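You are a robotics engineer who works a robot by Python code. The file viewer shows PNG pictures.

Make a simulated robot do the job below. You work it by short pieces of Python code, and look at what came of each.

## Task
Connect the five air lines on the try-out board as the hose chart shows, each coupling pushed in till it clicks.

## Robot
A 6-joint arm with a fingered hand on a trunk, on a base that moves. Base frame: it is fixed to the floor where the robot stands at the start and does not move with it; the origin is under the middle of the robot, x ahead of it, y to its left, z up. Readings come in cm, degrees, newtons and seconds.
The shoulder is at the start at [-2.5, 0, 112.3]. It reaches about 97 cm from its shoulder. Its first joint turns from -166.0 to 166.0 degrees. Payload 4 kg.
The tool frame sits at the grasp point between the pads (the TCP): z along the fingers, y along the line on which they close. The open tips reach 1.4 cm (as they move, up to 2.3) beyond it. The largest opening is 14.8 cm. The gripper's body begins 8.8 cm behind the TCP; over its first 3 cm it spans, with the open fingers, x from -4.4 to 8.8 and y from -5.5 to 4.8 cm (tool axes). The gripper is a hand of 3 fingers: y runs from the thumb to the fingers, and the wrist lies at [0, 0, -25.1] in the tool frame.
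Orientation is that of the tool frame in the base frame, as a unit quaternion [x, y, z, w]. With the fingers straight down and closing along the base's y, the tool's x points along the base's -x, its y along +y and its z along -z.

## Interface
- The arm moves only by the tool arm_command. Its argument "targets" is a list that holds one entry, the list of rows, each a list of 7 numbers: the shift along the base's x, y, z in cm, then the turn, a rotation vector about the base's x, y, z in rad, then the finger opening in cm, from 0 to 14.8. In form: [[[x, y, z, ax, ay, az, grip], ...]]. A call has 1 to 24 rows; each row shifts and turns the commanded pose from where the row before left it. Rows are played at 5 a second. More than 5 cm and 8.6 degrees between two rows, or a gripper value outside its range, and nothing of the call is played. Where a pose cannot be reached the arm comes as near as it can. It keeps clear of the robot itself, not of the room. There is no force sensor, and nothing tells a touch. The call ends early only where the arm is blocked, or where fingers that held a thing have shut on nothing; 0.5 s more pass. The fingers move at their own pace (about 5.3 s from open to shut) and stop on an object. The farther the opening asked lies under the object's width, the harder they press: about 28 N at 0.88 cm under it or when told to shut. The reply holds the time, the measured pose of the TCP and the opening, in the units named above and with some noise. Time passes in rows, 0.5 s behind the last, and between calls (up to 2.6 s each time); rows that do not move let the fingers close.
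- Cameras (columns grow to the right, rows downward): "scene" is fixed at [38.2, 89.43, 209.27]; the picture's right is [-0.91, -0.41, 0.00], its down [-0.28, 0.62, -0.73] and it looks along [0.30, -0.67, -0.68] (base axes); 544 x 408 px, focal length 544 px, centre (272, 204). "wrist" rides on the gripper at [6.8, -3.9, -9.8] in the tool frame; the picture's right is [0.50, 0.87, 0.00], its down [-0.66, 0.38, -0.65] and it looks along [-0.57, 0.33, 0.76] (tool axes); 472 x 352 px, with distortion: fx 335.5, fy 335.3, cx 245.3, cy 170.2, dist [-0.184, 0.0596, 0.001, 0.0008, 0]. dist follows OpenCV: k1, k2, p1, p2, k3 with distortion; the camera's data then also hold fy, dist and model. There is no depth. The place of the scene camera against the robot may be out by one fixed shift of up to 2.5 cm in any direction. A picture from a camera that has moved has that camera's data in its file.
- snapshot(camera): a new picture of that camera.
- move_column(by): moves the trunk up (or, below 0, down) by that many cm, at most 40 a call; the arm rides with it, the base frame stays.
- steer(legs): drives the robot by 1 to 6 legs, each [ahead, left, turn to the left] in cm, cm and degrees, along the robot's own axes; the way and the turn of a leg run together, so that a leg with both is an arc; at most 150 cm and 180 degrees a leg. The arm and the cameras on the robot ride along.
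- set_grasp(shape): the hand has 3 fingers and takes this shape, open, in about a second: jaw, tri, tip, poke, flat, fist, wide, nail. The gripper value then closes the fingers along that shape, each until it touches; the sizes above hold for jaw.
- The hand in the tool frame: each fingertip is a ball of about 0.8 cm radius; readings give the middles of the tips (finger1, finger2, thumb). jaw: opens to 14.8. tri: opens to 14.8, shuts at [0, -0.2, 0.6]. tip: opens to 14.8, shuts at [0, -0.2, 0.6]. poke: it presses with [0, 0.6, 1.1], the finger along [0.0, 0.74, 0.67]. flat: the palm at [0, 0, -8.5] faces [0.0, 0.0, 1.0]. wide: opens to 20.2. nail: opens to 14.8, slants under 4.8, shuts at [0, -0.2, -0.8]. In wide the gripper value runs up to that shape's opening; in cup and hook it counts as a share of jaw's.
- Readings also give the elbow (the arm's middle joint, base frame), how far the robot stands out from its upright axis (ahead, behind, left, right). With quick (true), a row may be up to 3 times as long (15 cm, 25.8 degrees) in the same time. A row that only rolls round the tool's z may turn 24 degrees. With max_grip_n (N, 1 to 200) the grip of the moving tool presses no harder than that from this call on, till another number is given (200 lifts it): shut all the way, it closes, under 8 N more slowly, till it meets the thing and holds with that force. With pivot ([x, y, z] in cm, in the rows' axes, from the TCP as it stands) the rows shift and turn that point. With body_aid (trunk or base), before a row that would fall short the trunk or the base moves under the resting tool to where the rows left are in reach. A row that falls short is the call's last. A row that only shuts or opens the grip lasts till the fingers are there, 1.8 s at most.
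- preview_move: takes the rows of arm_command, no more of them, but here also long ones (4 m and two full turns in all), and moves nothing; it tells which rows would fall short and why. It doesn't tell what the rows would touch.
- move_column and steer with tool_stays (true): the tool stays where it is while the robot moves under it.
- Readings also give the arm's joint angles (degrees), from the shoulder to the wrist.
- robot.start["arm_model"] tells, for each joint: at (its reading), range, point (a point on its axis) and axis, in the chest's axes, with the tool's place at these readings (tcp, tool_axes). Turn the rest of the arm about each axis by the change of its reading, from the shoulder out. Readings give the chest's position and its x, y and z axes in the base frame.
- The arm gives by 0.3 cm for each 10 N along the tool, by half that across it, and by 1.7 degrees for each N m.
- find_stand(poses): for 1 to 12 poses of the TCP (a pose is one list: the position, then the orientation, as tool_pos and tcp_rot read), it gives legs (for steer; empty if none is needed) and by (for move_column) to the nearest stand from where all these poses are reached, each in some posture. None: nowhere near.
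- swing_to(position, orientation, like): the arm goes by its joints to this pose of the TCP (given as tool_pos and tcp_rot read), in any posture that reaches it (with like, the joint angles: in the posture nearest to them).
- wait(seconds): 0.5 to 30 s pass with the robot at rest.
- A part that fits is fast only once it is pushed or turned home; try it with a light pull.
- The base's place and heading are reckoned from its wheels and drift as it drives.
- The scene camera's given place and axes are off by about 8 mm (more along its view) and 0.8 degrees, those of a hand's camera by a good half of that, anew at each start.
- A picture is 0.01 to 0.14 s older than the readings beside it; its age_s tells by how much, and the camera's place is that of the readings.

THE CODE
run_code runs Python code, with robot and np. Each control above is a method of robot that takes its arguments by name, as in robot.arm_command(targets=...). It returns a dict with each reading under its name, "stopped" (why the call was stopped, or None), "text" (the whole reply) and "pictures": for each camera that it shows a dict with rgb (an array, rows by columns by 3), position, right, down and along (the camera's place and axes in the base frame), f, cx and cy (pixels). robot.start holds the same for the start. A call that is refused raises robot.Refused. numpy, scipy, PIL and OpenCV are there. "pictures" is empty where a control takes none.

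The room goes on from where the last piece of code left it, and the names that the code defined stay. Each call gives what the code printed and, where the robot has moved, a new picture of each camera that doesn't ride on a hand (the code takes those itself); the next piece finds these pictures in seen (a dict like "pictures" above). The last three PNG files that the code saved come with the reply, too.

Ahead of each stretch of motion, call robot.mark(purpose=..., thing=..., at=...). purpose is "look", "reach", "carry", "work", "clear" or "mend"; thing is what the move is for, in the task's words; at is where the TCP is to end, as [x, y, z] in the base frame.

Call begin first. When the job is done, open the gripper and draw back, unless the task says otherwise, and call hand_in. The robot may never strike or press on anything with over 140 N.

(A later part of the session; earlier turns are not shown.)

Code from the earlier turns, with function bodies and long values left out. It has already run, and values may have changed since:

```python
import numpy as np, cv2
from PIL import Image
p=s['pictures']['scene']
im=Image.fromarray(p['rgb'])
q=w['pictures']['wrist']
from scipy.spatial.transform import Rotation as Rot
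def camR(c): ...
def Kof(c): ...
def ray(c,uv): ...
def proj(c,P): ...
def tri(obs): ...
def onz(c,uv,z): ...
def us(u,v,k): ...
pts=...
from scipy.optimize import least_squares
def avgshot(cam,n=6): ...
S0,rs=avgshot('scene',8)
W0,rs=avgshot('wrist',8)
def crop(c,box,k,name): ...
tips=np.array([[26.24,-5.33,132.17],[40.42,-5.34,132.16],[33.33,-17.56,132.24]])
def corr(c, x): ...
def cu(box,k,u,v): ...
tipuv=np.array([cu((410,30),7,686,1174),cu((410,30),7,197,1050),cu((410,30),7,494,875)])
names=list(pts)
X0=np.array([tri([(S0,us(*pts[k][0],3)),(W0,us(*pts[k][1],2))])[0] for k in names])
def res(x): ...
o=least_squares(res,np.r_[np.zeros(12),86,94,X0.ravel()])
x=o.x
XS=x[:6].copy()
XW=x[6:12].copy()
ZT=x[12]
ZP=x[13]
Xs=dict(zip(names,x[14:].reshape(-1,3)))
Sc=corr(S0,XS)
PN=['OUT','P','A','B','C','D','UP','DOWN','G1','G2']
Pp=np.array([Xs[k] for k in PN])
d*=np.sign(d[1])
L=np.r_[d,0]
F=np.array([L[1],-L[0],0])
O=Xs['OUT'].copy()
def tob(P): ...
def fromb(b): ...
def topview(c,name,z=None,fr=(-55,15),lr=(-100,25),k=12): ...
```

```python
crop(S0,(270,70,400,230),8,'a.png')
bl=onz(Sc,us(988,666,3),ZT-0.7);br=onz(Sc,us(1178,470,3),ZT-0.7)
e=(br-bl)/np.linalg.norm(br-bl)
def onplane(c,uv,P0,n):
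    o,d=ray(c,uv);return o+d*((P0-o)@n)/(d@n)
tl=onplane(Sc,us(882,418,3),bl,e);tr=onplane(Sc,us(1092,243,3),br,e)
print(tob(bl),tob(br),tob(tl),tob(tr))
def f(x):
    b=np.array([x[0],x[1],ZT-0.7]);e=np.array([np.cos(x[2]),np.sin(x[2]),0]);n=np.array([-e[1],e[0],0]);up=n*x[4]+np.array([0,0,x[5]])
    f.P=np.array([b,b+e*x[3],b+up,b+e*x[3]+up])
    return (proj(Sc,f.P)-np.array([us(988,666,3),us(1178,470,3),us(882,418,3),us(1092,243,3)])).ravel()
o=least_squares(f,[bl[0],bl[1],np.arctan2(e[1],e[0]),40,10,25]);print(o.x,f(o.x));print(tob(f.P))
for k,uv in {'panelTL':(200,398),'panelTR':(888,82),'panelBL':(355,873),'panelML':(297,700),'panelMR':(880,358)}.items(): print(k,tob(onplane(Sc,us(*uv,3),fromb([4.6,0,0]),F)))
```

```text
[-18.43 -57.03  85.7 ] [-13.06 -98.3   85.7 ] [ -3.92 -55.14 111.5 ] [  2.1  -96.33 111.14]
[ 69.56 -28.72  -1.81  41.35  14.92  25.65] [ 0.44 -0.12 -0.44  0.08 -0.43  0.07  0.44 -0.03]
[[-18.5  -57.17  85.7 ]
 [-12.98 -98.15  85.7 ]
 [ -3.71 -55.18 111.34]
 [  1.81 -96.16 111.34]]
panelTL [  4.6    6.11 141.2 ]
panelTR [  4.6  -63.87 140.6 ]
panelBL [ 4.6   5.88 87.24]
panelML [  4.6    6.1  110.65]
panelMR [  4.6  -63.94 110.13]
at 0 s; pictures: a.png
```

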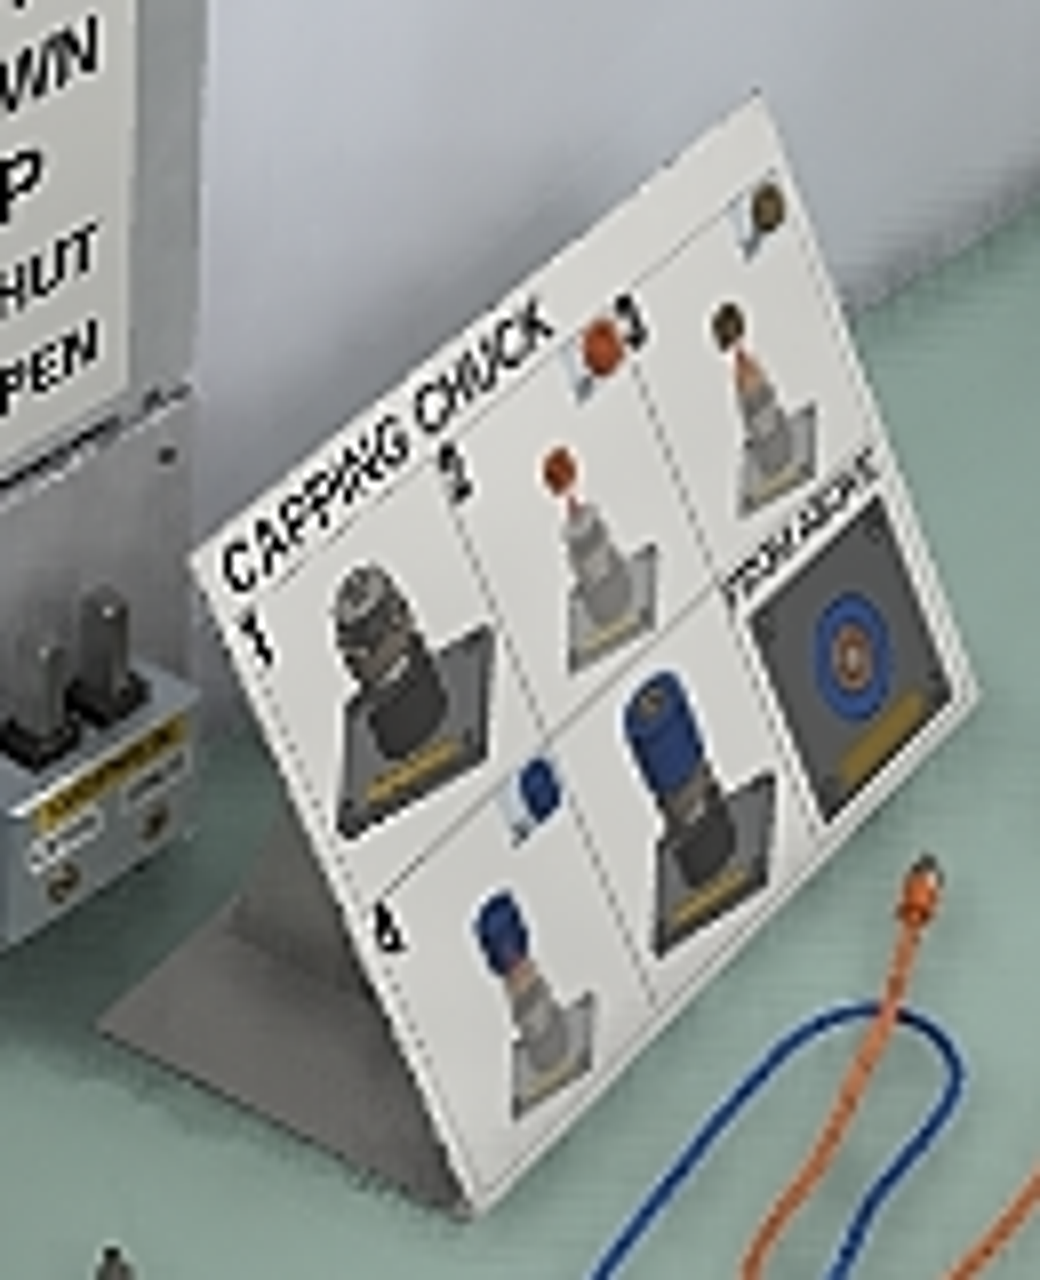

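```python
AM=robot.start['arm_model'];AT=np.array(AM['at']);AX=np.array(AM['axis']);PT=np.array(AM['point']);RNG=np.array(AM['range'])
IDX=[0,1,3,4,5,6]
def fk(q,ch,allp=False):
    R=np.eye(3);t=np.zeros(3);ps=[]
    for i in IDX:
        ps.append(R@PT[i]+t)
        Ri=Rot.from_rotvec(AX[i]/np.linalg.norm(AX[i])*np.radians(q[i]-AT[i])).as_matrix()
        t=t+R@(PT[i]-Ri@PT[i]);R=R@Ri
    p=R@np.array(AM['tcp'])+t;Rt=R@np.array(AM['tool_axes']).T
    cp,cR=ch
    if allp: return np.array([cp+cR@a for a in ps])
    return cp+cR@p,cR@Rt
def chest(r): return np.array(r['chest position']),np.array(r['chest axes']).T
def ik(p,R,q0,ch):
    def f(x):
        q=np.zeros(7);q[IDX]=x;pp,RR=fk(q,ch)
        return np.r_[pp-p,30*Rot.from_matrix(RR@R.T).as_rotvec()]
    o=least_squares(f,np.array(q0,float)[IDX],method='lm');q=np.zeros(7);q[IDX]=o.x
    return q,np.sqrt(2*o.cost)
print(fk(AT,chest(robot.start)))
Z=np.array([0,0,1.])
def gripgeo(mode,tilt,yp=0.88):
    # plug axis a, up u and pinch point in tool frame
    t=np.radians(tilt);Rz=Rot.from_euler('z',0 if mode=='T' else 120,degrees=True).as_matrix()
    return Rz@np.array([0,-np.cos(t),np.sin(t)]),Rz@np.array([0,-np.sin(t),-np.cos(t)]),Rz@np.array([0,yp,0.6])
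def gpose(P,d,mode,tilt=55,roll=0):
    a,u,pin=gripgeo(mode,tilt);d=np.array(d,float);d/=np.linalg.norm(d)
    up=Z-d*(d@Z);up/=np.linalg.norm(up);up=Rot.from_rotvec(-d*np.radians(roll)).apply(up)
    R=np.array([d,up,np.cross(d,up)]).T@np.array([a,u,np.cross(a,u)])
    return np.array(P)-R@pin,R
def bdir(deg): return F*np.cos(np.radians(deg))+L*np.sin(np.radians(deg))
def standch(f,l):
    Rb=np.array([F,L,Z]).T;cp,cR=chest(robot.start);return fromb([f,l,0])+Rb@(cp-[.18,-.12,0]),Rb@cR
tests=[('bm2',[-13.5,-16.5,86.5],52,'F',0),('A',[-2.3,-14.8,94.7],0,'F',0),('km2',[-12.6,-43,86.5],-41,'T',0),('G2',[-2.3,-57.7,94.7],0,'T',82),
('bm1',[-8.7,-20.7,86.5],48,'F',0),('DOWN',[-2.3,-43,94.7],0,'F',0),('km1',[-8.6,-38,86.5],-35,'F',0),('C',[-2.3,-23.7,94.7],0,'F',0),
('kl2',[-11,5,86.5],2,'F',0),('UP',[-2.3,-37.8,94.7],0,'F',0),('O1',[-19.7,-84,86.5],-68,'T',0),('OUT',[-2.3,0,94.7],0,'T',0),('OUT',[-2.3,0,94.7],0,'F',0),
('bn2',[-35,-55,86.5],116,'F',0),('bn1',[-25.3,-54,86.5],102,'F',0),('G1',[-2.3,-52.5,94.7],0,'T',55)]
for st in [(-72,-36),(-72,-42)]:
    ch=standch(*st);print(st)
    for n,P,yw,m,ro in tests:
        pp,R=gpose(fromb(P),bdir(yw),m,55,ro)
        j4=-60 if yw>20 else 40
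        q,e=ik(pp,R,[0,40,0,90,j4,-30,(180 if m=='T' else 60)-j4],ch);print(' ',n,m,q.round(0),round(e,2))
print(tob(onz(Sc,us(1180,995,3),0)),onz(Sc,us(1420,1210,3),10),onz(Sc,us(1420,1210,3),20))
```

```text
(array([ 33.27,  -9.35, 132.82]), array([[-1., -0., -0.],
       [-0.,  1., -0.],
       [-0., -0., -1.]]))
(-72, -36)
  bm2 F [ -4.  44.   0. 105. -65. -42.  85.] 0.0
  A F [-22.  42.   0.  91.  57. -24.  16.] 0.0
  km2 T [ -8.  43.   0. 109.  63. -44. 157.] 0.0
  G2 T [  7.  54.   0.  95.  31. -64.  85.] 0.0
  bm1 F [  0.  47.   0.  97. -70. -40.  92.] 0.0
  DOWN F [  8.  37.   0.  99. -20. -21.  76.] 0.0
  km1 F [-11.  46.   0. 102.  65. -42.  32.] 0.0
  C F [-13.  38.   0.  97.  34. -21.  34.] 0.0
  kl2 F [-42.  56.   0.  81.  73. -37.  12.] 0.0
  UP F [  2.  37.   0. 101.  -6. -20.  64.] 0.0
  O1 T [ 31.  51.   0.  90.  64. -30. 147.] 0.0
  OUT T [-35.  52.   0.  71.  89. -30. 109.] 0.0
  OUT F [-35.  52.   0.  71.  89. -30. -11.] 0.0
  bn2 F [  37.   58.    0.   73. -155.  -95.   75.] 0.0
  bn1 F [  35.   65.    0.   58. -143.  -97.   90.] 0.0
  G1 T [  4.  45.   0.  99.  34. -45. 104.] 0.0
(-72, -42)
  bm2 F [-10.  45.   0. 104. -58. -38.  84.] 0.0
  A F [-28.  45.   0.  84.  71. -26.   5.] 0.0
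  km2 T [-15.  44.   0. 106.  72. -47. 153.] 0.0
  G2 T [  1.  53.   0.  95.  38. -66.  83.] 0.0
  bm1 F [ -6.  47.   0.  97. -64. -37.  91.] 0.0
  DOWN F [  1.  37.   0. 101.  -3. -20.  63.] 0.0
  km1 F [-17.  47.   0.  99.  73. -44.  27.] 0.0
  C F [-19.  40.   0.  93.  50. -23.  22.] 0.0
  kl2 F [-46.  61.   0.  68.  86. -39.  -0.] 0.0
  UP F [ -4.  37.   0. 100.  12. -20.  51.] 0.0
  O1 T [ 26.  48.   0.  97.  65. -35. 151.] 0.0
  OUT T [-39.  58.   0.  58. 101. -35.  97.] 0.0
  OUT F [-39.  58.   0.  58. 101. -35. -23.] 0.0
  bn2 F [  33.   54.    0.   83. -152.  -89.   75.] 0.0
  bn1 F [  31.   59.    0.   70. -140.  -90.   89.] 0.0
  G1 T [ -2.  45.   0.  99.  43. -48. 100.] 0.0
[-32.72 -93.47   0.  ] [  6.77 -31.33  10.  ] [  8.32 -25.25  20.  ]
at 0 s; pictures: none, as the robot has not moved
```

```python
crop(S0,(384,288,544,408),7,'a.png')
for z in (0,20,40,60,80,100,120): print(z,onz(Sc,us(1420,1210,3),z),onz(Sc,us(1570,1150,3),z))
def pose7(p,R): return list(map(float,p))+list(map(float,Rot.from_matrix(R).as_quat()))
ps=[pose7(*gpose(fromb(P),bdir(yw),m,55,ro)) for n,P,yw,m,ro in tests if n in('bm2','A','km2','G2','kl2','O1','OUT','bn1','bn2')]
print(robot.find_stand(poses=ps)['text'])
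print(fromb([-72,-38,0]))
```

```text
0 [  5.22 -37.41   0.  ] [-12.33 -54.54   0.  ]
20 [  8.32 -25.25  20.  ] [ -7.55 -40.74  20.  ]
40 [ 11.42 -13.1   40.  ] [ -2.77 -26.94  40.  ]
60 [14.52 -0.94 60.  ] [  2.01 -13.14  60.  ]
80 [17.61 11.22 80.  ] [ 6.79  0.66 80.  ]
100 [ 20.71  23.38 100.  ] [ 11.57  14.46 100.  ]
120 [ 23.81  35.53 120.  ] [ 16.35  28.26 120.  ]
legs: [[37.5, 0.0, 0.0]]
by: 0.0
[26.65  8.55  0.  ]
at 0 s; pictures: scene, a.png
```

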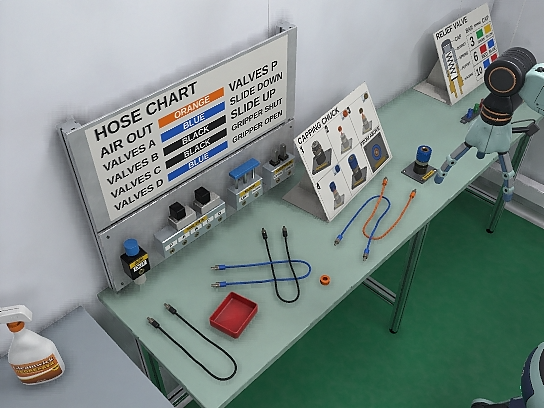

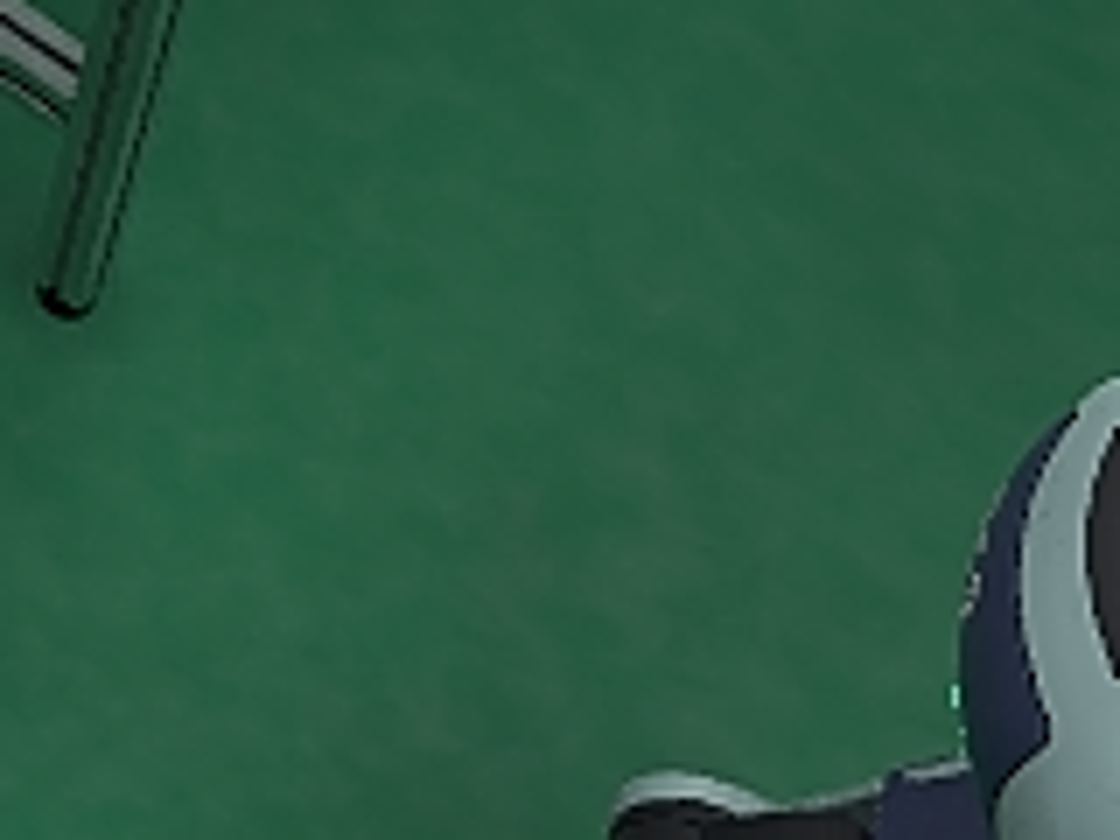

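```python
th=np.radians(-21.3);V=np.array([[np.sin(th),-(1-np.cos(th))],[1-np.cos(th),np.sin(th)]])/th
leg=np.linalg.solve(V,fromb([-72,-38,0])[:2]-[.18,-.12]);print(leg)
endp=fromb([-72+33.1,-38-9.3,132.8])
robot.mark(purpose='reach',thing='air lines on the try-out board',at=list(map(float,endp)))
r=robot.steer(legs=[[float(leg[0]),float(leg[1]),-21.3]]);print(r['text'])
W1,_=avgshot('wrist',6);crop(W1,(0,0,472,352),3,'w.png');R1=r
```

```text
[24.55 13.49]
clock: 2.5
tool_pos: [53.43, -12.38, 132.78]
tcp_rot: [0.187, 0.982, 0.0, 0.0]
width: 14.82
shape: jaw
fingertips: [[7.07, 4.08, 0.64], [-7.11, 4.07, 0.65], [-0.02, -8.15, 0.57]]
joint angles: [17.8, -8.4, 0.0, 83.8, 2.4, 97.2, -107.4]
elbow: [26.9, 8.8, 149.81]
trunk travel left (down, up): [-27.2, 4.4]
robot x, y, heading: [25.94, 8.27, -21.4]
stands out: [41.5, 28.0, 36.4, 26.0]
chest position: [20.7, 10.48, 112.62]
chest axes: [[0.9226, -0.3615, -0.1346], [0.3648, 0.9311, 0.0001], [0.1253, -0.0492, 0.9909]]
at 2 s; pictures: scene, w.png
```

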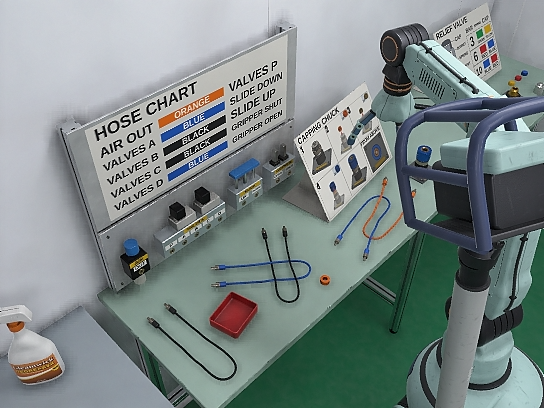

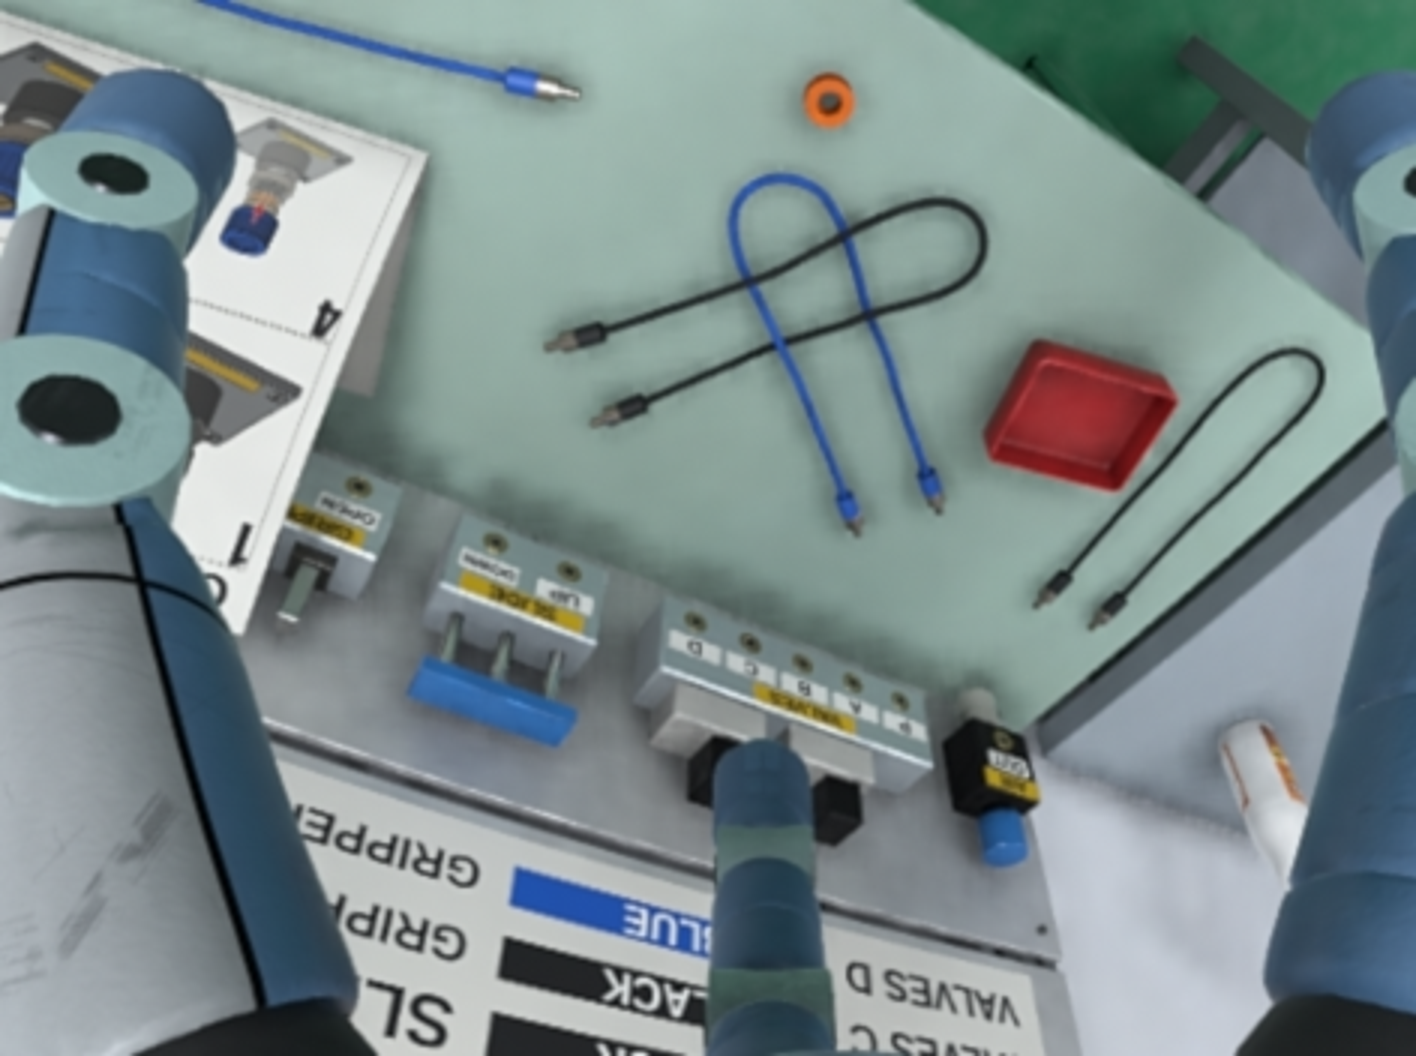

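```python
VIEWS={'W0':W0,'W1':W1};READ={'W0':robot.start,'W1':R1}
CH=chest(R1)
d=bdir(52);P=fromb([-13.5,-16.5,86.5])
pp,R=gpose(P+Z*15-d*5,d,'F',55)
q,e=ik(pp,R,[-4,30,0,105,-65,-42,85],CH);print(q,e)
robot.mark(purpose='reach',thing='blue air line coupling',at=list(map(float,gpose(P,d,'F',55)[0])))
r=robot.swing_to(position=list(map(float,pp)),orientation=pose7(pp,R)[3:],like=list(map(float,q)));print(r['text']);print(pose7(pp,R))
CMD=[pp.copy(),R.copy()];LAST=r
def look(name,n=5,k=3,save=True):
    c,_=avgshot('wrist',n);VIEWS[name]=c;READ[name]=LAST
    if save: crop(c,(0,0,472,352),k,'w.png')
    return c
c=look('W2')
```

```text
[ -2.37  23.07   0.   112.6  -82.61 -38.86 106.11] 3.985948291631203e-14
clock: 6.7
tool_pos: [84.54, 4.89, 102.44]
tcp_rot: [0.764, 0.449, 0.462, -0.003]
width: 14.82
shape: jaw
fingertips: [[7.07, 4.08, 0.64], [-7.11, 4.07, 0.65], [-0.02, -8.15, 0.57]]
joint angles: [-2.3, 23.1, 0.0, 112.7, -82.3, -39.0, 105.6]
elbow: [44.8, 1.9, 142.43]
trunk travel left (down, up): [-27.2, 4.4]
robot x, y, heading: [25.96, 8.27, -21.4]
stands out: [61.9, 28.0, 36.4, 26.0]
chest position: [20.71, 10.52, 112.51]
chest axes: [[0.9225, -0.3615, -0.1349], [0.3649, 0.9311, 0.0], [0.1256, -0.0492, 0.9909]]
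[84.6774230068319, 4.822478143211993, 102.56499966078493, 0.7653098585403648, 0.44842952467076674, 0.46173909124107543, -0.002965374233160641]
at 7 s; pictures: scene, w.png
```

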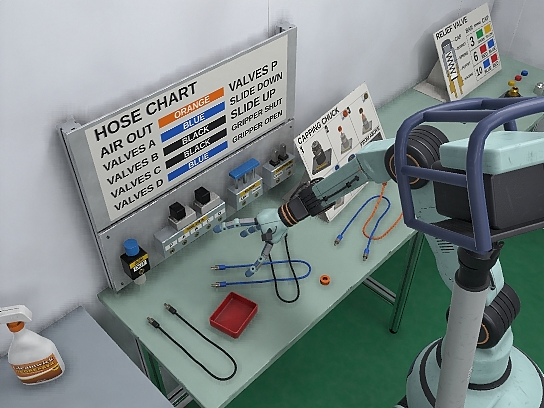

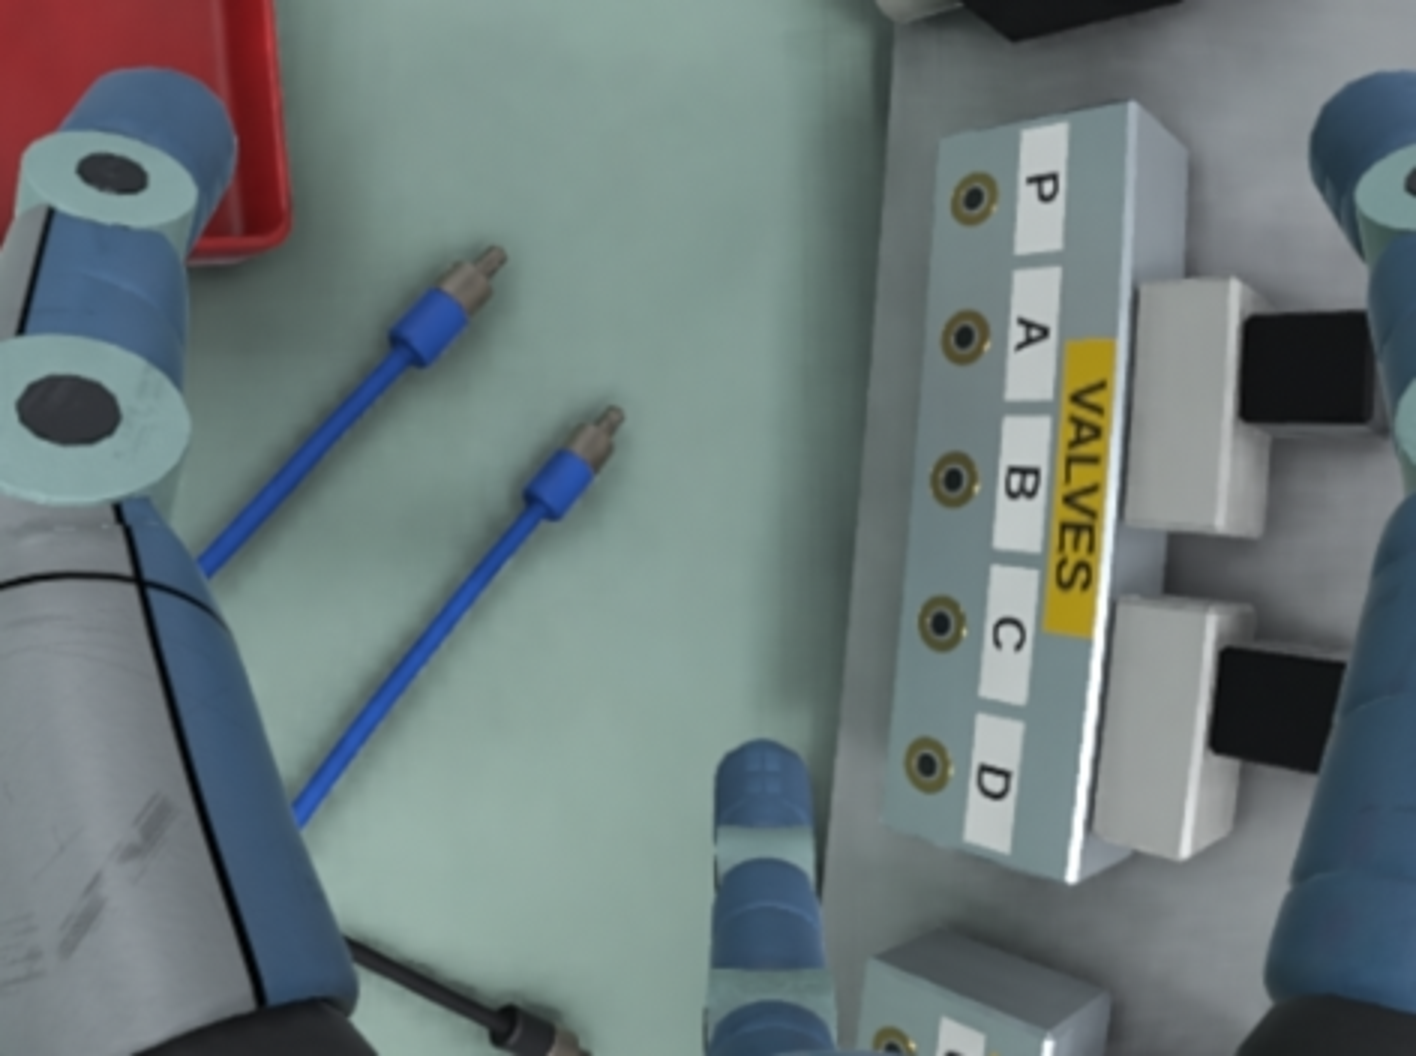

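```python
def panel(items,name,k=10,h=24,cols=3):
    # items: (cam, (u,v) centre, list of polylines in px)
    tiles=[]
    for it in items:
        c,uv=it[0],it[1];u0=int(round(uv[0]))-h;v0=int(round(uv[1]))-h
        im=np.array(Image.fromarray(c['rgb']).crop((u0,v0,u0+2*h,v0+2*h)).resize((2*h*k,2*h*k),Image.BICUBIC))
        for i in range(2*h):
            if (u0+i)%10==0: cv2.line(im,(int((i+.5)*k),0),(int((i+.5)*k),8),(255,255,0),1);cv2.putText(im,str(u0+i),(int((i+.5)*k)+2,18),0,.4,(255,255,0),1)
            if (v0+i)%10==0: cv2.line(im,(0,int((i+.5)*k)),(8,int((i+.5)*k)),(255,255,0),1);cv2.putText(im,str(v0+i),(9,int((i+.5)*k)+4),0,.4,(255,255,0),1)
        for pl in (it[2] if len(it)>2 else []):
            a=((np.atleast_2d(pl)-[u0,v0]+.5)*k-.5)
            if len(a)==1: cv2.drawMarker(im,tuple(map(int,a[0].round())),(255,0,0),cv2.MARKER_CROSS,9,1)
            else: cv2.polylines(im,[(a*16).round().astype(np.int32)],False,(255,40,40),1,cv2.LINE_AA,4)
        tiles.append(im)
    cols=min(cols,len(tiles))
    while len(tiles)%cols: tiles.append(np.zeros_like(tiles[0]))
    Image.fromarray(np.vstack([np.hstack(tiles[i:i+cols]) for i in range(0,len(tiles),cols)])).save(name)
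W2=VIEWS['W2']
panel([(W2,(149,102)),(W2,(191,154)),(W2,(321,112)),(W1,(180,29)),(W1,(191,113)),(W1,(310,163))],'a.png')
def toolpose(r): return np.array(r['tool_pos']),Rot.from_quat(r['tcp_rot']).as_matrix()
for k in VIEWS:
    tp,tR=toolpose(READ[k]);c=VIEWS[k];print(k,tR.T@(c['position']-tp),(tR.T@camR(c)).T.ravel()*100)
```

```text
W0 [ 6.9  -3.94 -9.74] [ 49.93  86.64  -0.05 -65.67  37.81 -65.26 -56.52  32.61  75.78]
W1 [ 6.95 -3.93 -9.82] [ 50.16  86.51   0.07 -65.39  37.97 -65.45 -56.64  32.78  75.61]
W2 [ 6.81 -3.79 -9.67] [ 50.02  86.59   0.03 -65.43  37.81 -65.48 -56.72  32.73  75.58]
at 7 s; pictures: a.png
```

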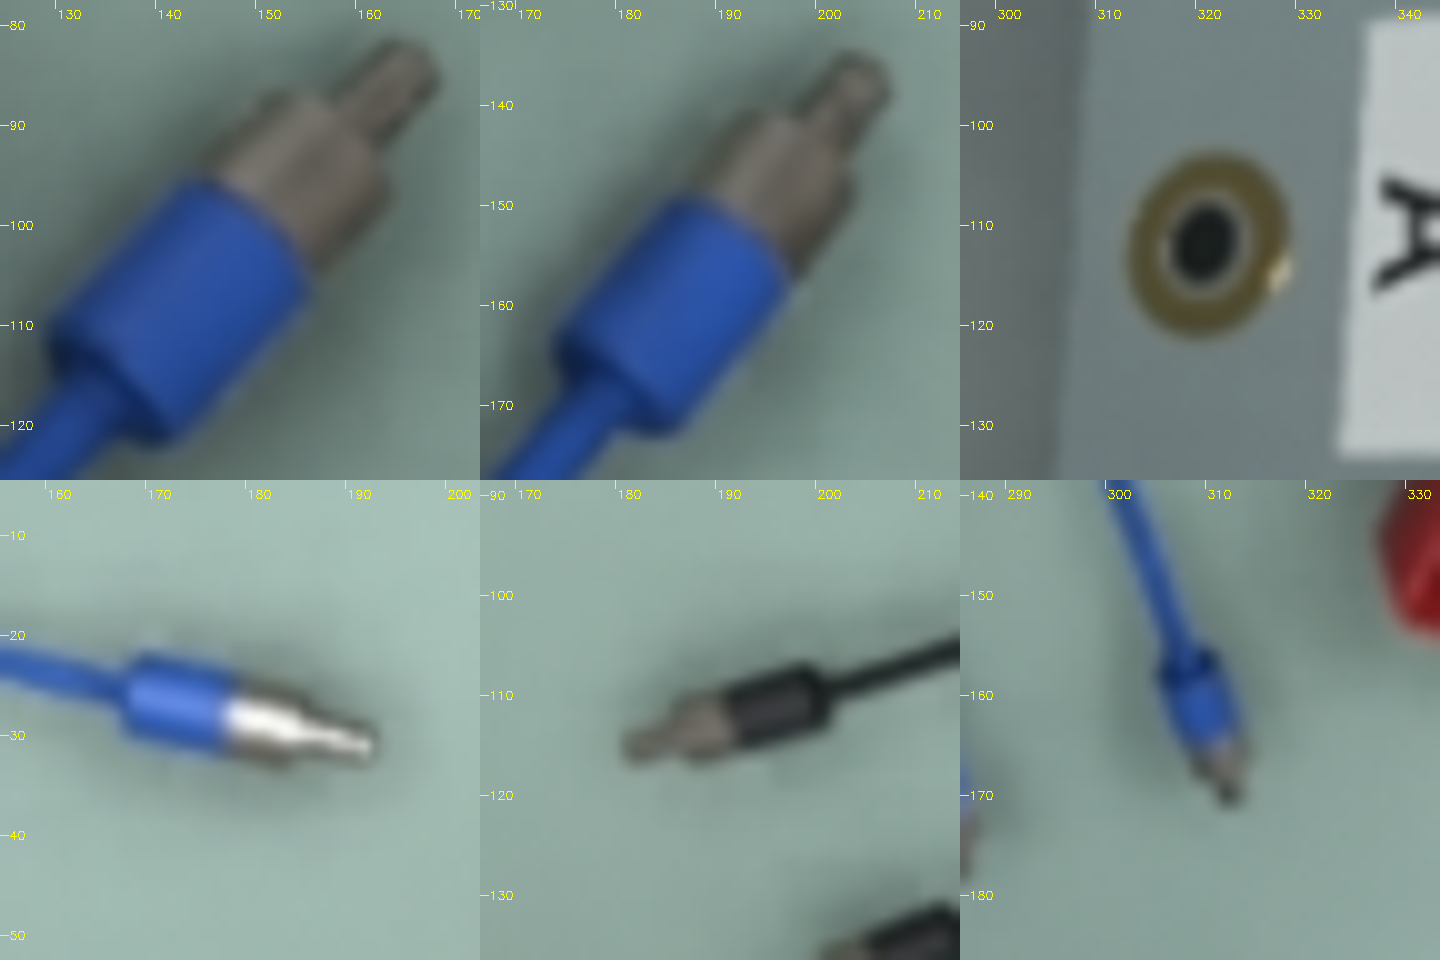

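```python
from scipy.special import ndtr
def rays(c,uv):
    n=cv2.undistortPointsIter(np.array(uv,float).reshape(-1,1,2),Kof(c),np.array(c.get('dist',np.zeros(5)),float),None,None,(3,30,1e-9)).reshape(-1,2)
    v=np.c_[n,np.ones(len(n))]@camR(c).T;return v/np.linalg.norm(v,axis=1)[:,None]
def grid(c,lo,hi):
    H,W=c['rgb'].shape[:2]
    U,V=np.meshgrid(np.arange(max(0,int(lo[0])),min(W,int(hi[0])+1)),np.arange(max(0,int(lo[1])),min(H,int(hi[1])+1)))
    return np.c_[U.ravel(),V.ravel()]
def fitport(c,uv0,P0,keep=None):
    dist=np.linalg.norm(P0-c['position']);s=c['f']/dist
    o,d=ray(c,uv0);P=o+d*dist
    for it in range(2):
        uv=proj(c,P)[0];J=np.array([proj(c,P+L*.1)[0]-uv,proj(c,P+Z*.1)[0]-uv]).T*10;Ji=np.linalg.inv(J)
        g=grid(c,uv-1.4*s-2,uv+1.4*s+2);w=(g-uv)@Ji.T;m=np.linalg.norm(w,axis=1)<1.15
        if keep is not None: m&=keep(g)
        g=g[m];I=c['rgb'][g[:,1],g[:,0]].astype(float)
        def f(x):
            w=(g-x)@Ji.T;r=np.linalg.norm(w,axis=1)+1e-6;gr=np.linalg.norm((w/r[:,None])@Ji,axis=1)*0.8+1e-6
            a,b,e=[ndtr((R-r)/gr) for R in (0.37,0.5,0.85)]
            A=np.c_[a,b-a,e-b,1-e];return (A@np.linalg.lstsq(A,I,rcond=1e-3)[0]-I).ravel()
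        o_=least_squares(f,uv,loss='soft_l1',f_scale=6);w=Ji@(o_.x-uv);P=P+L*w[0]+Z*w[1]
    return o_.x
DIM=np.array([1.9,1.2,1.3,0.7,0.63,0.3])
TH=np.linspace(0,2*np.pi,24,endpoint=False)
def circ(P,a,r):
    e1=np.cross(a,[0.1,0.2,1]);e1/=np.linalg.norm(e1);e2=np.cross(a,e1);return P+r*(np.cos(TH)[:,None]*e1+np.sin(TH)[:,None]*e2)
def fproj(c,P):
    X=(np.atleast_2d(P)-c['position'])@camR(c);xn=X[:,0]/X[:,2];yn=X[:,1]/X[:,2];r2=xn**2+yn**2
    k1,k2,p1,p2,_=c.get('dist',np.zeros(5));g=1+k1*r2+k2*r2**2
    return np.c_[(xn*g+2*p1*xn*yn+p2*(r2+2*xn**2))*c['f']+c['cx'],(yn*g+p1*(r2+2*yn**2)+2*p2*xn*yn)*c.get('fy',c['f'])+c['cy']]
def hull(uv): return uv[cv2.convexHull(uv.astype('f4'),returnPoints=False).ravel()]
def plugpolys(c,B,a,D=None):
    Ls,Lc,Ln,Rs,Rc,Rn=DIM if D is None else D;T=Ls+Lc+Ln
    parts=[[(-1.2,.3),(0,.3)],[(0,Rs)],[(0,Rs),(Ls,Rs)],[(Ls,Rc),(Ls+Lc,Rc)],[(Ls+Lc,Rn),(T-.15,Rn),(T,Rn*.6)]]
    if (B-c['position'])@a<0: parts=parts[::-1]
    return [hull(fproj(c,np.vstack([circ(B+a*s,a,r) for s,r in p]))) for p in parts]
def sd(poly,g):
    e=np.roll(poly,-1,0)-poly;n=np.c_[e[:,1],-e[:,0]];n/=np.linalg.norm(n,axis=1)[:,None]+1e-12
    n*=np.sign(((poly-poly.mean(0))*n).sum(1))[:,None]
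    return (g@n.T-(poly*n).sum(1)).max(1)
def closed(ps): return [np.vstack([p,p[:1]]) for p in ps]
def plugres(c,B0,a0,keep=None,marg=4):
    ps=plugpolys(c,B0,a0);al=np.vstack(ps);g=grid(c,al.min(0)-marg,al.max(0)+marg)
    body=ps[1:] if (B0-c['position'])@a0>=0 else ps[:-1]
    m=np.min([sd(p,g) for p in body],0)<marg
    if keep is not None: m&=keep(g)
    g=g[m];I=c['rgb'][g[:,1],g[:,0]].astype(float);gc=(g-g.mean(0))/20
    def f(B,a,D=None):
        ps=plugpolys(c,B,a,D);rem=np.ones(len(g));cols=[];S=[]
        e=fproj(c,[B,B+4*a]);t=(e[1]-e[0])/np.linalg.norm(e[1]-e[0]);w=np.clip((g-e[0])@[t[1],-t[0]]/(0.7*c['f']/np.linalg.norm(B-c['position'])),-1.1,1.1)
        for p in ps:
            s=sd(p,g);S.append(s);k=ndtr(-s/0.8);v=np.minimum(k,rem);rem=rem-v;cols+=[v,v*w,v*w*w]
        cols+=[rem,rem*gc[:,0],rem*gc[:,1],rem*w,rem*gc[:,0]**2,rem*gc[:,1]**2,rem*gc[:,0]*gc[:,1]]
        A=np.array(cols).T;return (A@np.linalg.solve(A.T@A+1e-2*np.eye(A.shape[1]),A.T@I)-I).ravel()
    return f
def adir(y,p): return np.array([np.cos(y)*np.cos(p),np.sin(y)*np.cos(p),np.sin(p)])
def fitplug_table(c,uvB,uvT,z,keep=None):
    B=onz(c,uvB,z);T=onz(c,uvT,z);a=(T-B)/np.linalg.norm(T-B);B=(B+T)/2-a*DIM[:3].sum()/2;x=np.r_[B[:2],np.arctan2(a[1],a[0])]
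    for it in range(2):
        f=plugres(c,np.r_[x[:2],z],adir(x[2],0),keep)
        x=least_squares(lambda x:f(np.r_[x[:2],z],adir(x[2],0)),x,loss='soft_l1',f_scale=8,diff_step=1e-5).x
    return np.r_[x[:2],z],adir(x[2],0)
OBS={k:{} for k in ('S0','W0','W1','W2')}
def addports(v,dct,k=3):
    c=VIEWS[v] if v!='S0' else S0
    for n,uv in dct.items(): OBS.setdefault(v,{})[n]=fitport(c,us(*uv,k),Xs[n]);print(v,n,OBS[v][n],OBS[v][n]-us(*uv,k))
addports('W1',{'OUT':(1004,741),'P':(899,700),'A':(852,682),'B':(802,662),'C':(750,642),'D':(695,620),'UP':(569,571),'DOWN':(495,542),'G1':(358,486)})
addports('W2',{'P':(973,198),'A':(964,337),'B':(953,479),'C':(941,623),'D':(927,765)})
addports('W0',{n:pts[n][1] for n in PN[:7]},2)
for n in names: OBS['S0'][n]=np.array(us(*pts[n][0],3))
for n in names[1:8]: OBS['W0'][n]=np.array(us(*pts[n][1],2))
del OBS['S0']['ring']
OBS['S0'].update(DOWN=cu((215,120),12,500,895),G1=cu((215,120),12,757,724),G2=cu((215,120),12,893,634))
it=[]
for v,n,b,t in [('W2','bm2',(408,352),(503,250)),('W2','bm1',(543,505),(620,408)),('W1','bn1',(505,79),(580,95)),('W1','km2',(605,331),(545,348)),('W1','km1',(646,403),(590,423)),('W1','bm1',(843,495),(859,535)),('W1','bm2',(926,472),(940,514)),('W1','kl1',(1068,576),(1034,607)),('W1','kl2',(1122,598),(1089,628))]:
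    c=corr(VIEWS[v],XW);B,a=fitplug_table(c,us(*b,3),us(*t,3),ZT);print(v,n,B,np.degrees(np.arctan2(a@L,a@F)).round(1))
    OBS[v][n]=proj(c,B+a*DIM[:3].sum())[0];OBS[v][n+'b']=proj(c,B)[0]
    it.append((c,proj(c,B+2.2*a)[0],closed(plugpolys(c,B,a))))
panel(it[:6],'a.png',k=8,h=26)
```

```text
W1 OUT [333.96 246.31] [-0.37 -0.36]
W1 P [299.8  233.17] [0.46 0.17]
W1 A [283.84 227.06] [0.17 0.06]
W1 B [267.11 220.67] [0.11 0.34]
W1 C [249.72 213.95] [0.05 0.28]
W1 D [231.52 206.74] [0.19 0.41]
W1 UP [189.31 190.08] [-0.02  0.08]
W1 DOWN [164.89 180.27] [ 0.22 -0.06]
W1 G1 [118.92 161.67] [-0.08  0.01]
W2 P [324.17  65.85] [0.17 0.18]
W2 A [321.12 112.03] [0.12 0.03]
W2 B [317.37 159.49] [0.03 0.16]
W2 C [313.22 207.4 ] [-0.12  0.07]
W2 D [308.55 254.58] [-0.12 -0.09]
W0 OUT [197.93 288.85] [-0.32 -0.4 ]
W0 P [171.03 272.75] [-0.22 -0.5 ]
W0 A [158.46 265.18] [-0.29 -0.07]
W0 B [145.23 257.22] [-0.02 -0.03]
W0 C [131.53 248.78] [0.28 0.03]
W0 D [117.08 239.94] [-0.17 -0.31]
W0 UP [ 83.78 218.75] [ 0.03 -0.  ]
W2 bm2 [88.44  6.06 86.4 ] 51.9
W2 bm1 [91.39  0.77 86.4 ] 50.3
W1 bn1 [ 64.46 -24.22  86.4 ] 105.3
W1 km2 [ 80.11 -17.23  86.4 ] -43.0
W1 km1 [ 85.26 -14.09  86.4 ] -35.0
W1 bm1 [91.23  0.82 86.4 ] 50.7
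W1 bm2 [88.19  6.2  86.4 ] 52.5
W1 kl1 [96.42 20.62 86.4 ] 0.3
W1 kl2 [98.15 26.12 86.4 ] 2.2
at 7 s; pictures: a.png
```

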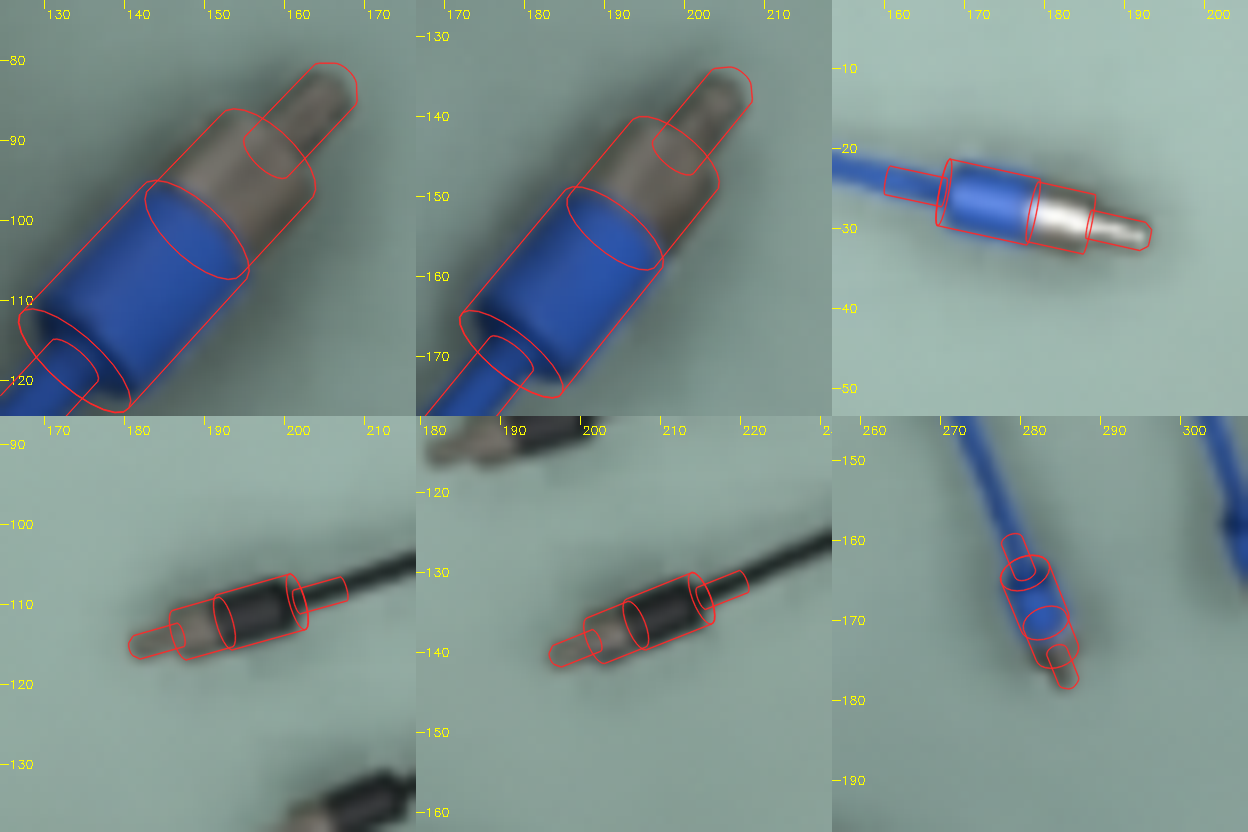

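```python
def fitdims(items,z):
    fs=[plugres(c,B,a) for c,B,a in items];x0=np.r_[DIM,np.concatenate([[B[0],B[1],np.arctan2(a[1],a[0])] for c,B,a in items])]
    def f(x): return np.concatenate([g(np.r_[x[6+3*i:8+3*i],z],adir(x[8+3*i],0),x[:6]) for i,g in enumerate(fs)])
    return least_squares(f,x0,loss='soft_l1',f_scale=8,diff_step=1e-5).x[:6]
its=[]
for v,n in [('W2','bm2'),('W2','bm1'),('W1','bn1'),('W1','km2')]:
    c=corr(VIEWS[v],XW);its.append((c,*fitplug_table(c,OBS[v][n+'b'],OBS[v][n],ZT)))
DIM=fitdims(its,ZT);print(DIM*10)
PL=['bn1','bn2','km1','km2','bm1','bm2','kl1','kl2']
for v in('W1','W2'):
    for n in PL:
        if n+'b' in OBS[v]:
            c=corr(VIEWS[v],XW);B,a=fitplug_table(c,OBS[v][n+'b'],OBS[v][n],ZT);OBS[v][n]=proj(c,B+a*DIM[:3].sum())[0];OBS[v][n+'b']=proj(c,B)[0]
TIPOBS=[]  # (tool-frame point, pixel)
MR=np.array([[0.5,0.866025,0],[-0.6549,0.3781,-0.6543],[-0.5666,0.3272,0.7562]]).T;MP=np.array([6.83,-3.93,-9.77])
def toolcam(x=None):
    c=dict(W0);c['position']=MP;c['right'],c['down'],c['along']=MR.T;return corr(c,XW if x is None else x)
VC={}
def BA(verbose=True,sp=0.05,sr=0.0012):
    global XW,XS,ZT,ZP,F,L,O,Sc
    vs=[v for v in OBS if v not in('S0','W0') and OBS[v]]
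    ns=sorted({n for v in OBS for n in OBS[v] if sum(n in OBS[w] for w in OBS)>=2})
    X0=np.array([Xs[n] if n in Xs else tri([(corr(VIEWS[v],XW),OBS[v][n]) for v in vs if n in OBS[v]])[0] for n in ns]);ix={n:i for i,n in enumerate(ns)}
    ip=[ix[n] for n in PN if n in ix];itb=[ix[n] for n in ns if n not in PN and not n.startswith('x')];nv=len(vs)
    def cams(x):
        cs={'S0':corr(S0,x[:6])};c=corr(W0,x[6:12]);Rz=Rot.from_euler('z',x[16]).as_matrix()
        c['position']=Rz@c['position']+[x[14],x[15],0];c['right'],c['down'],c['along']=(Rz@camR(c)).T;cs['W0']=c
        for i,v in enumerate(vs): cs[v]=corr(VIEWS[v],x[6:12]+x[19+6*i:25+6*i])
        return cs
    def res(x):
        X=x[19+6*nv:].reshape(-1,3);cs=cams(x);r=[]
        for v,c in cs.items():
            k=[n for n in OBS[v] if n in ix]
            if k: r.append(((fproj(c,X[[ix[n] for n in k]])-np.array([OBS[v][n] for n in k]))/np.array([[0.7 if v in('S0','W0') else (0.25 if n in PN else 0.5)] for n in k])).ravel())
        dv=x[19:19+6*nv].reshape(-1,6)
        r+=[x[:3]/2.5,x[3:6]/0.015,x[6:9]/0.35,x[9:12]/0.006,x[14:16]/0.6,x[16:17]/0.01,(dv[:,:3]/sp).ravel(),(dv[:,3:]/sr).ravel(),(X[itb,2]-x[12])/0.07,(X[ip,2]-x[13])/0.02,(X[ip]@adir(x[17],0)-x[18])/0.03]
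        if TIPOBS: r.append((fproj(toolcam(x[6:12]),np.array([t[0] for t in TIPOBS]))-np.array([t[1] for t in TIPOBS])).ravel()/2.0)
        return np.concatenate(r)
    o=least_squares(res,np.r_[XS,XW,ZT,ZP,0,0,0,np.arctan2(F[1],F[0]),O@F,np.zeros(6*nv),X0.ravel()],loss='soft_l1',f_scale=2,x_scale='jac')
    x=o.x;sg=np.sqrt(np.diag(np.linalg.inv(o.jac.T@o.jac)))
    XS=x[:6];XW=x[6:12];ZT,ZP=x[12:14];F=adir(x[17],0);L=np.cross(Z,F)
    Xs.update(zip(ns,x[19+6*nv:].reshape(-1,3)));O=Xs['OUT']*[1,1,0];O=O+F*(x[18]-O@F);VC.update(cams(x));Sc=VC['S0']
    print('cost',round(o.cost,1),'n',len(o.fun)-len(x),'XW',XW[:3],sg[6:9],np.degrees(XW[3:]),np.degrees(sg[9:12]),'ZT,ZP',x[12:14],sg[12:14],'yaw',np.degrees(x[17]).round(2),'O',O,'odo',x[14:16],np.degrees(x[16]).round(2))
    if verbose:
        print({n:tob(Xs[n]).round(2).tolist() for n in PN})
        for i,v in list(enumerate(vs))[-8:]:
            k=[n for n in OBS[v] if n in ix];print(v,x[19+6*i:22+6*i],np.degrees(x[22+6*i:25+6*i]),'maxres',np.abs(fproj(VC[v],np.array([Xs[n] for n in k]))-np.array([OBS[v][n] for n in k])).max().round(2))
BA()
print(fproj(toolcam(),np.array(LAST['fingertips']))*3+1)
print(tob(Xs['bm2']),tob(Xs['bm2b']))
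```

```text
[17.52 11.57 11.82  6.49  5.99  2.78]
cost 6.1 n 83 XW [-0.31  0.17 -0.03] [0.24 0.2  0.34] [ 0.04 -0.23  0.09] [0.17 0.23 0.24] ZT,ZP [85.39 93.85] [0.36 0.33] yaw -21.67 O [108.68  17.32   0.  ] odo [-0.14 -0.28] -0.04
{'OUT': [0.01, -0.0, 93.86], 'P': [-0.01, -10.53, 93.85], 'A': [-0.0, -15.04, 93.85], 'B': [-0.0, -19.54, 93.85], 'C': [0.0, -24.05, 93.86], 'D': [0.0, -28.56, 93.86], 'UP': [0.0, -38.37, 93.85], 'DOWN': [-0.0, -43.75, 93.85], 'G1': [0.0, -53.44, 93.85], 'G2': [-0.89, -57.63, 94.73]}
W1 [-0.    0.    0.01] [ 0.   -0.   -0.02] maxres 0.29
W2 [-0. -0. -0.] [ 0.01 -0.    0.03] maxres 0.17
[[1387.43  150.85]
 [ 755.97  790.31]
 [ 141.87  155.82]]
[-11.71 -14.13  85.38] [-14.32 -17.51  85.4 ]
at 7 s; pictures: none, as the robot has not moved
```

```python
DIM=np.array([1.8,1.2,1.2,0.67,0.62,0.29]);GRIP=14.8
def mkrows(wps,start=None):
    # wps: (p,R,grip,n) ; n = least number of rows
    p,R=CMD if start is None else start;rows=[]
    for (p2,R2,g,n) in wps:
        rv=Rot.from_matrix(R2@R.T).as_rotvec();dp=np.array(p2)-p
        n=max(n,int(np.ceil(np.linalg.norm(dp)/3.5)),int(np.ceil(np.degrees(np.linalg.norm(rv))/7.5)))
        rows+=[list(map(float,np.r_[dp/n,rv/n,g]))]*n;p,R=np.array(p2),R2
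    return rows
def campose_tool(c):
    R=camR(c)@MR.T;U,_,Vt=np.linalg.svd(R);R=U@Vt;return c['position']-R@MP,R
def status(r):
    tp,tR=toolpose(r);B=np.array([F,L,Z])
    print('t',r['clock'],'stopped',r['stopped'],'tcp',tob(tp),'err',B@(tp-CMD[0]),'rot',np.degrees(B@Rot.from_matrix(tR@CMD[1].T).as_rotvec()),'w',r['width'],'tips',r['fingertips'],'q',r['joint angles'])
def play(rows,**kw):
    global LAST,GRIP,CH
    for i in range(0,len(rows),24):
        rr=rows[i:i+24];r=robot.arm_command(targets=[rr],**kw);LAST=r;GRIP=rr[-1][6]
        for a in rr: CMD[0]=CMD[0]+np.array(a[:3]);CMD[1]=Rot.from_rotvec(a[3:6]).as_matrix()@CMD[1]
        if r['stopped']: print(r['text']);break
    CH=chest(r);status(r);return r
def go(wps,**kw): return play(mkrows(wps),**kw)
B,a=fitplug_table(VC['W2'],OBS['W2']['bm2b'],OBS['W2']['bm2'],ZT)
PG=B+a*0.95+Z*0.15
pp,R=gpose(PG+Z*3.5-a*0.5,a,'F')
r=go([(pp,R,3.6,18)]);print(r['text']);print(r['pictures'].keys())
c=look('W3')
```

```text
t 10.7 stopped None tcp [-13.93 -17.03  90.1 ] err [ 0.08  0.1  -0.01] rot [ 0.04 -0.23 -0.06] w 3.68 tips [[2.16, 1.29, 0.61], [-2.21, 1.28, 0.74], [0.06, -2.73, 0.61]] q [-5.9, 42.0, 0.0, 103.4, -67.5, -39.3, 90.1]
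clock: 10.7
tool_pos: [89.44, 6.64, 90.1]
tcp_rot: [0.764, 0.449, 0.463, -0.002]
width: 3.68
shape: jaw
fingertips: [[2.16, 1.29, 0.61], [-2.21, 1.28, 0.74], [0.06, -2.73, 0.61]]
joint angles: [-5.9, 42.0, 0.0, 103.4, -67.5, -39.3, 90.1]
elbow: [53.09, 0.7, 133.57]
joints allow a turn about the tool's z of: [80.0, -260.0]
trunk travel left (down, up): [-27.2, 4.4]
robot x, y, heading: [25.96, 8.27, -21.4]
stands out: [63.0, 28.0, 36.4, 26.0]
chest position: [20.72, 10.52, 112.51]
chest axes: [[0.9225, -0.3616, -0.1349], [0.3649, 0.9311, -0.0001], [0.1257, -0.0491, 0.9909]]
dict_keys([])
at 11 s; pictures: scene, w.png
```

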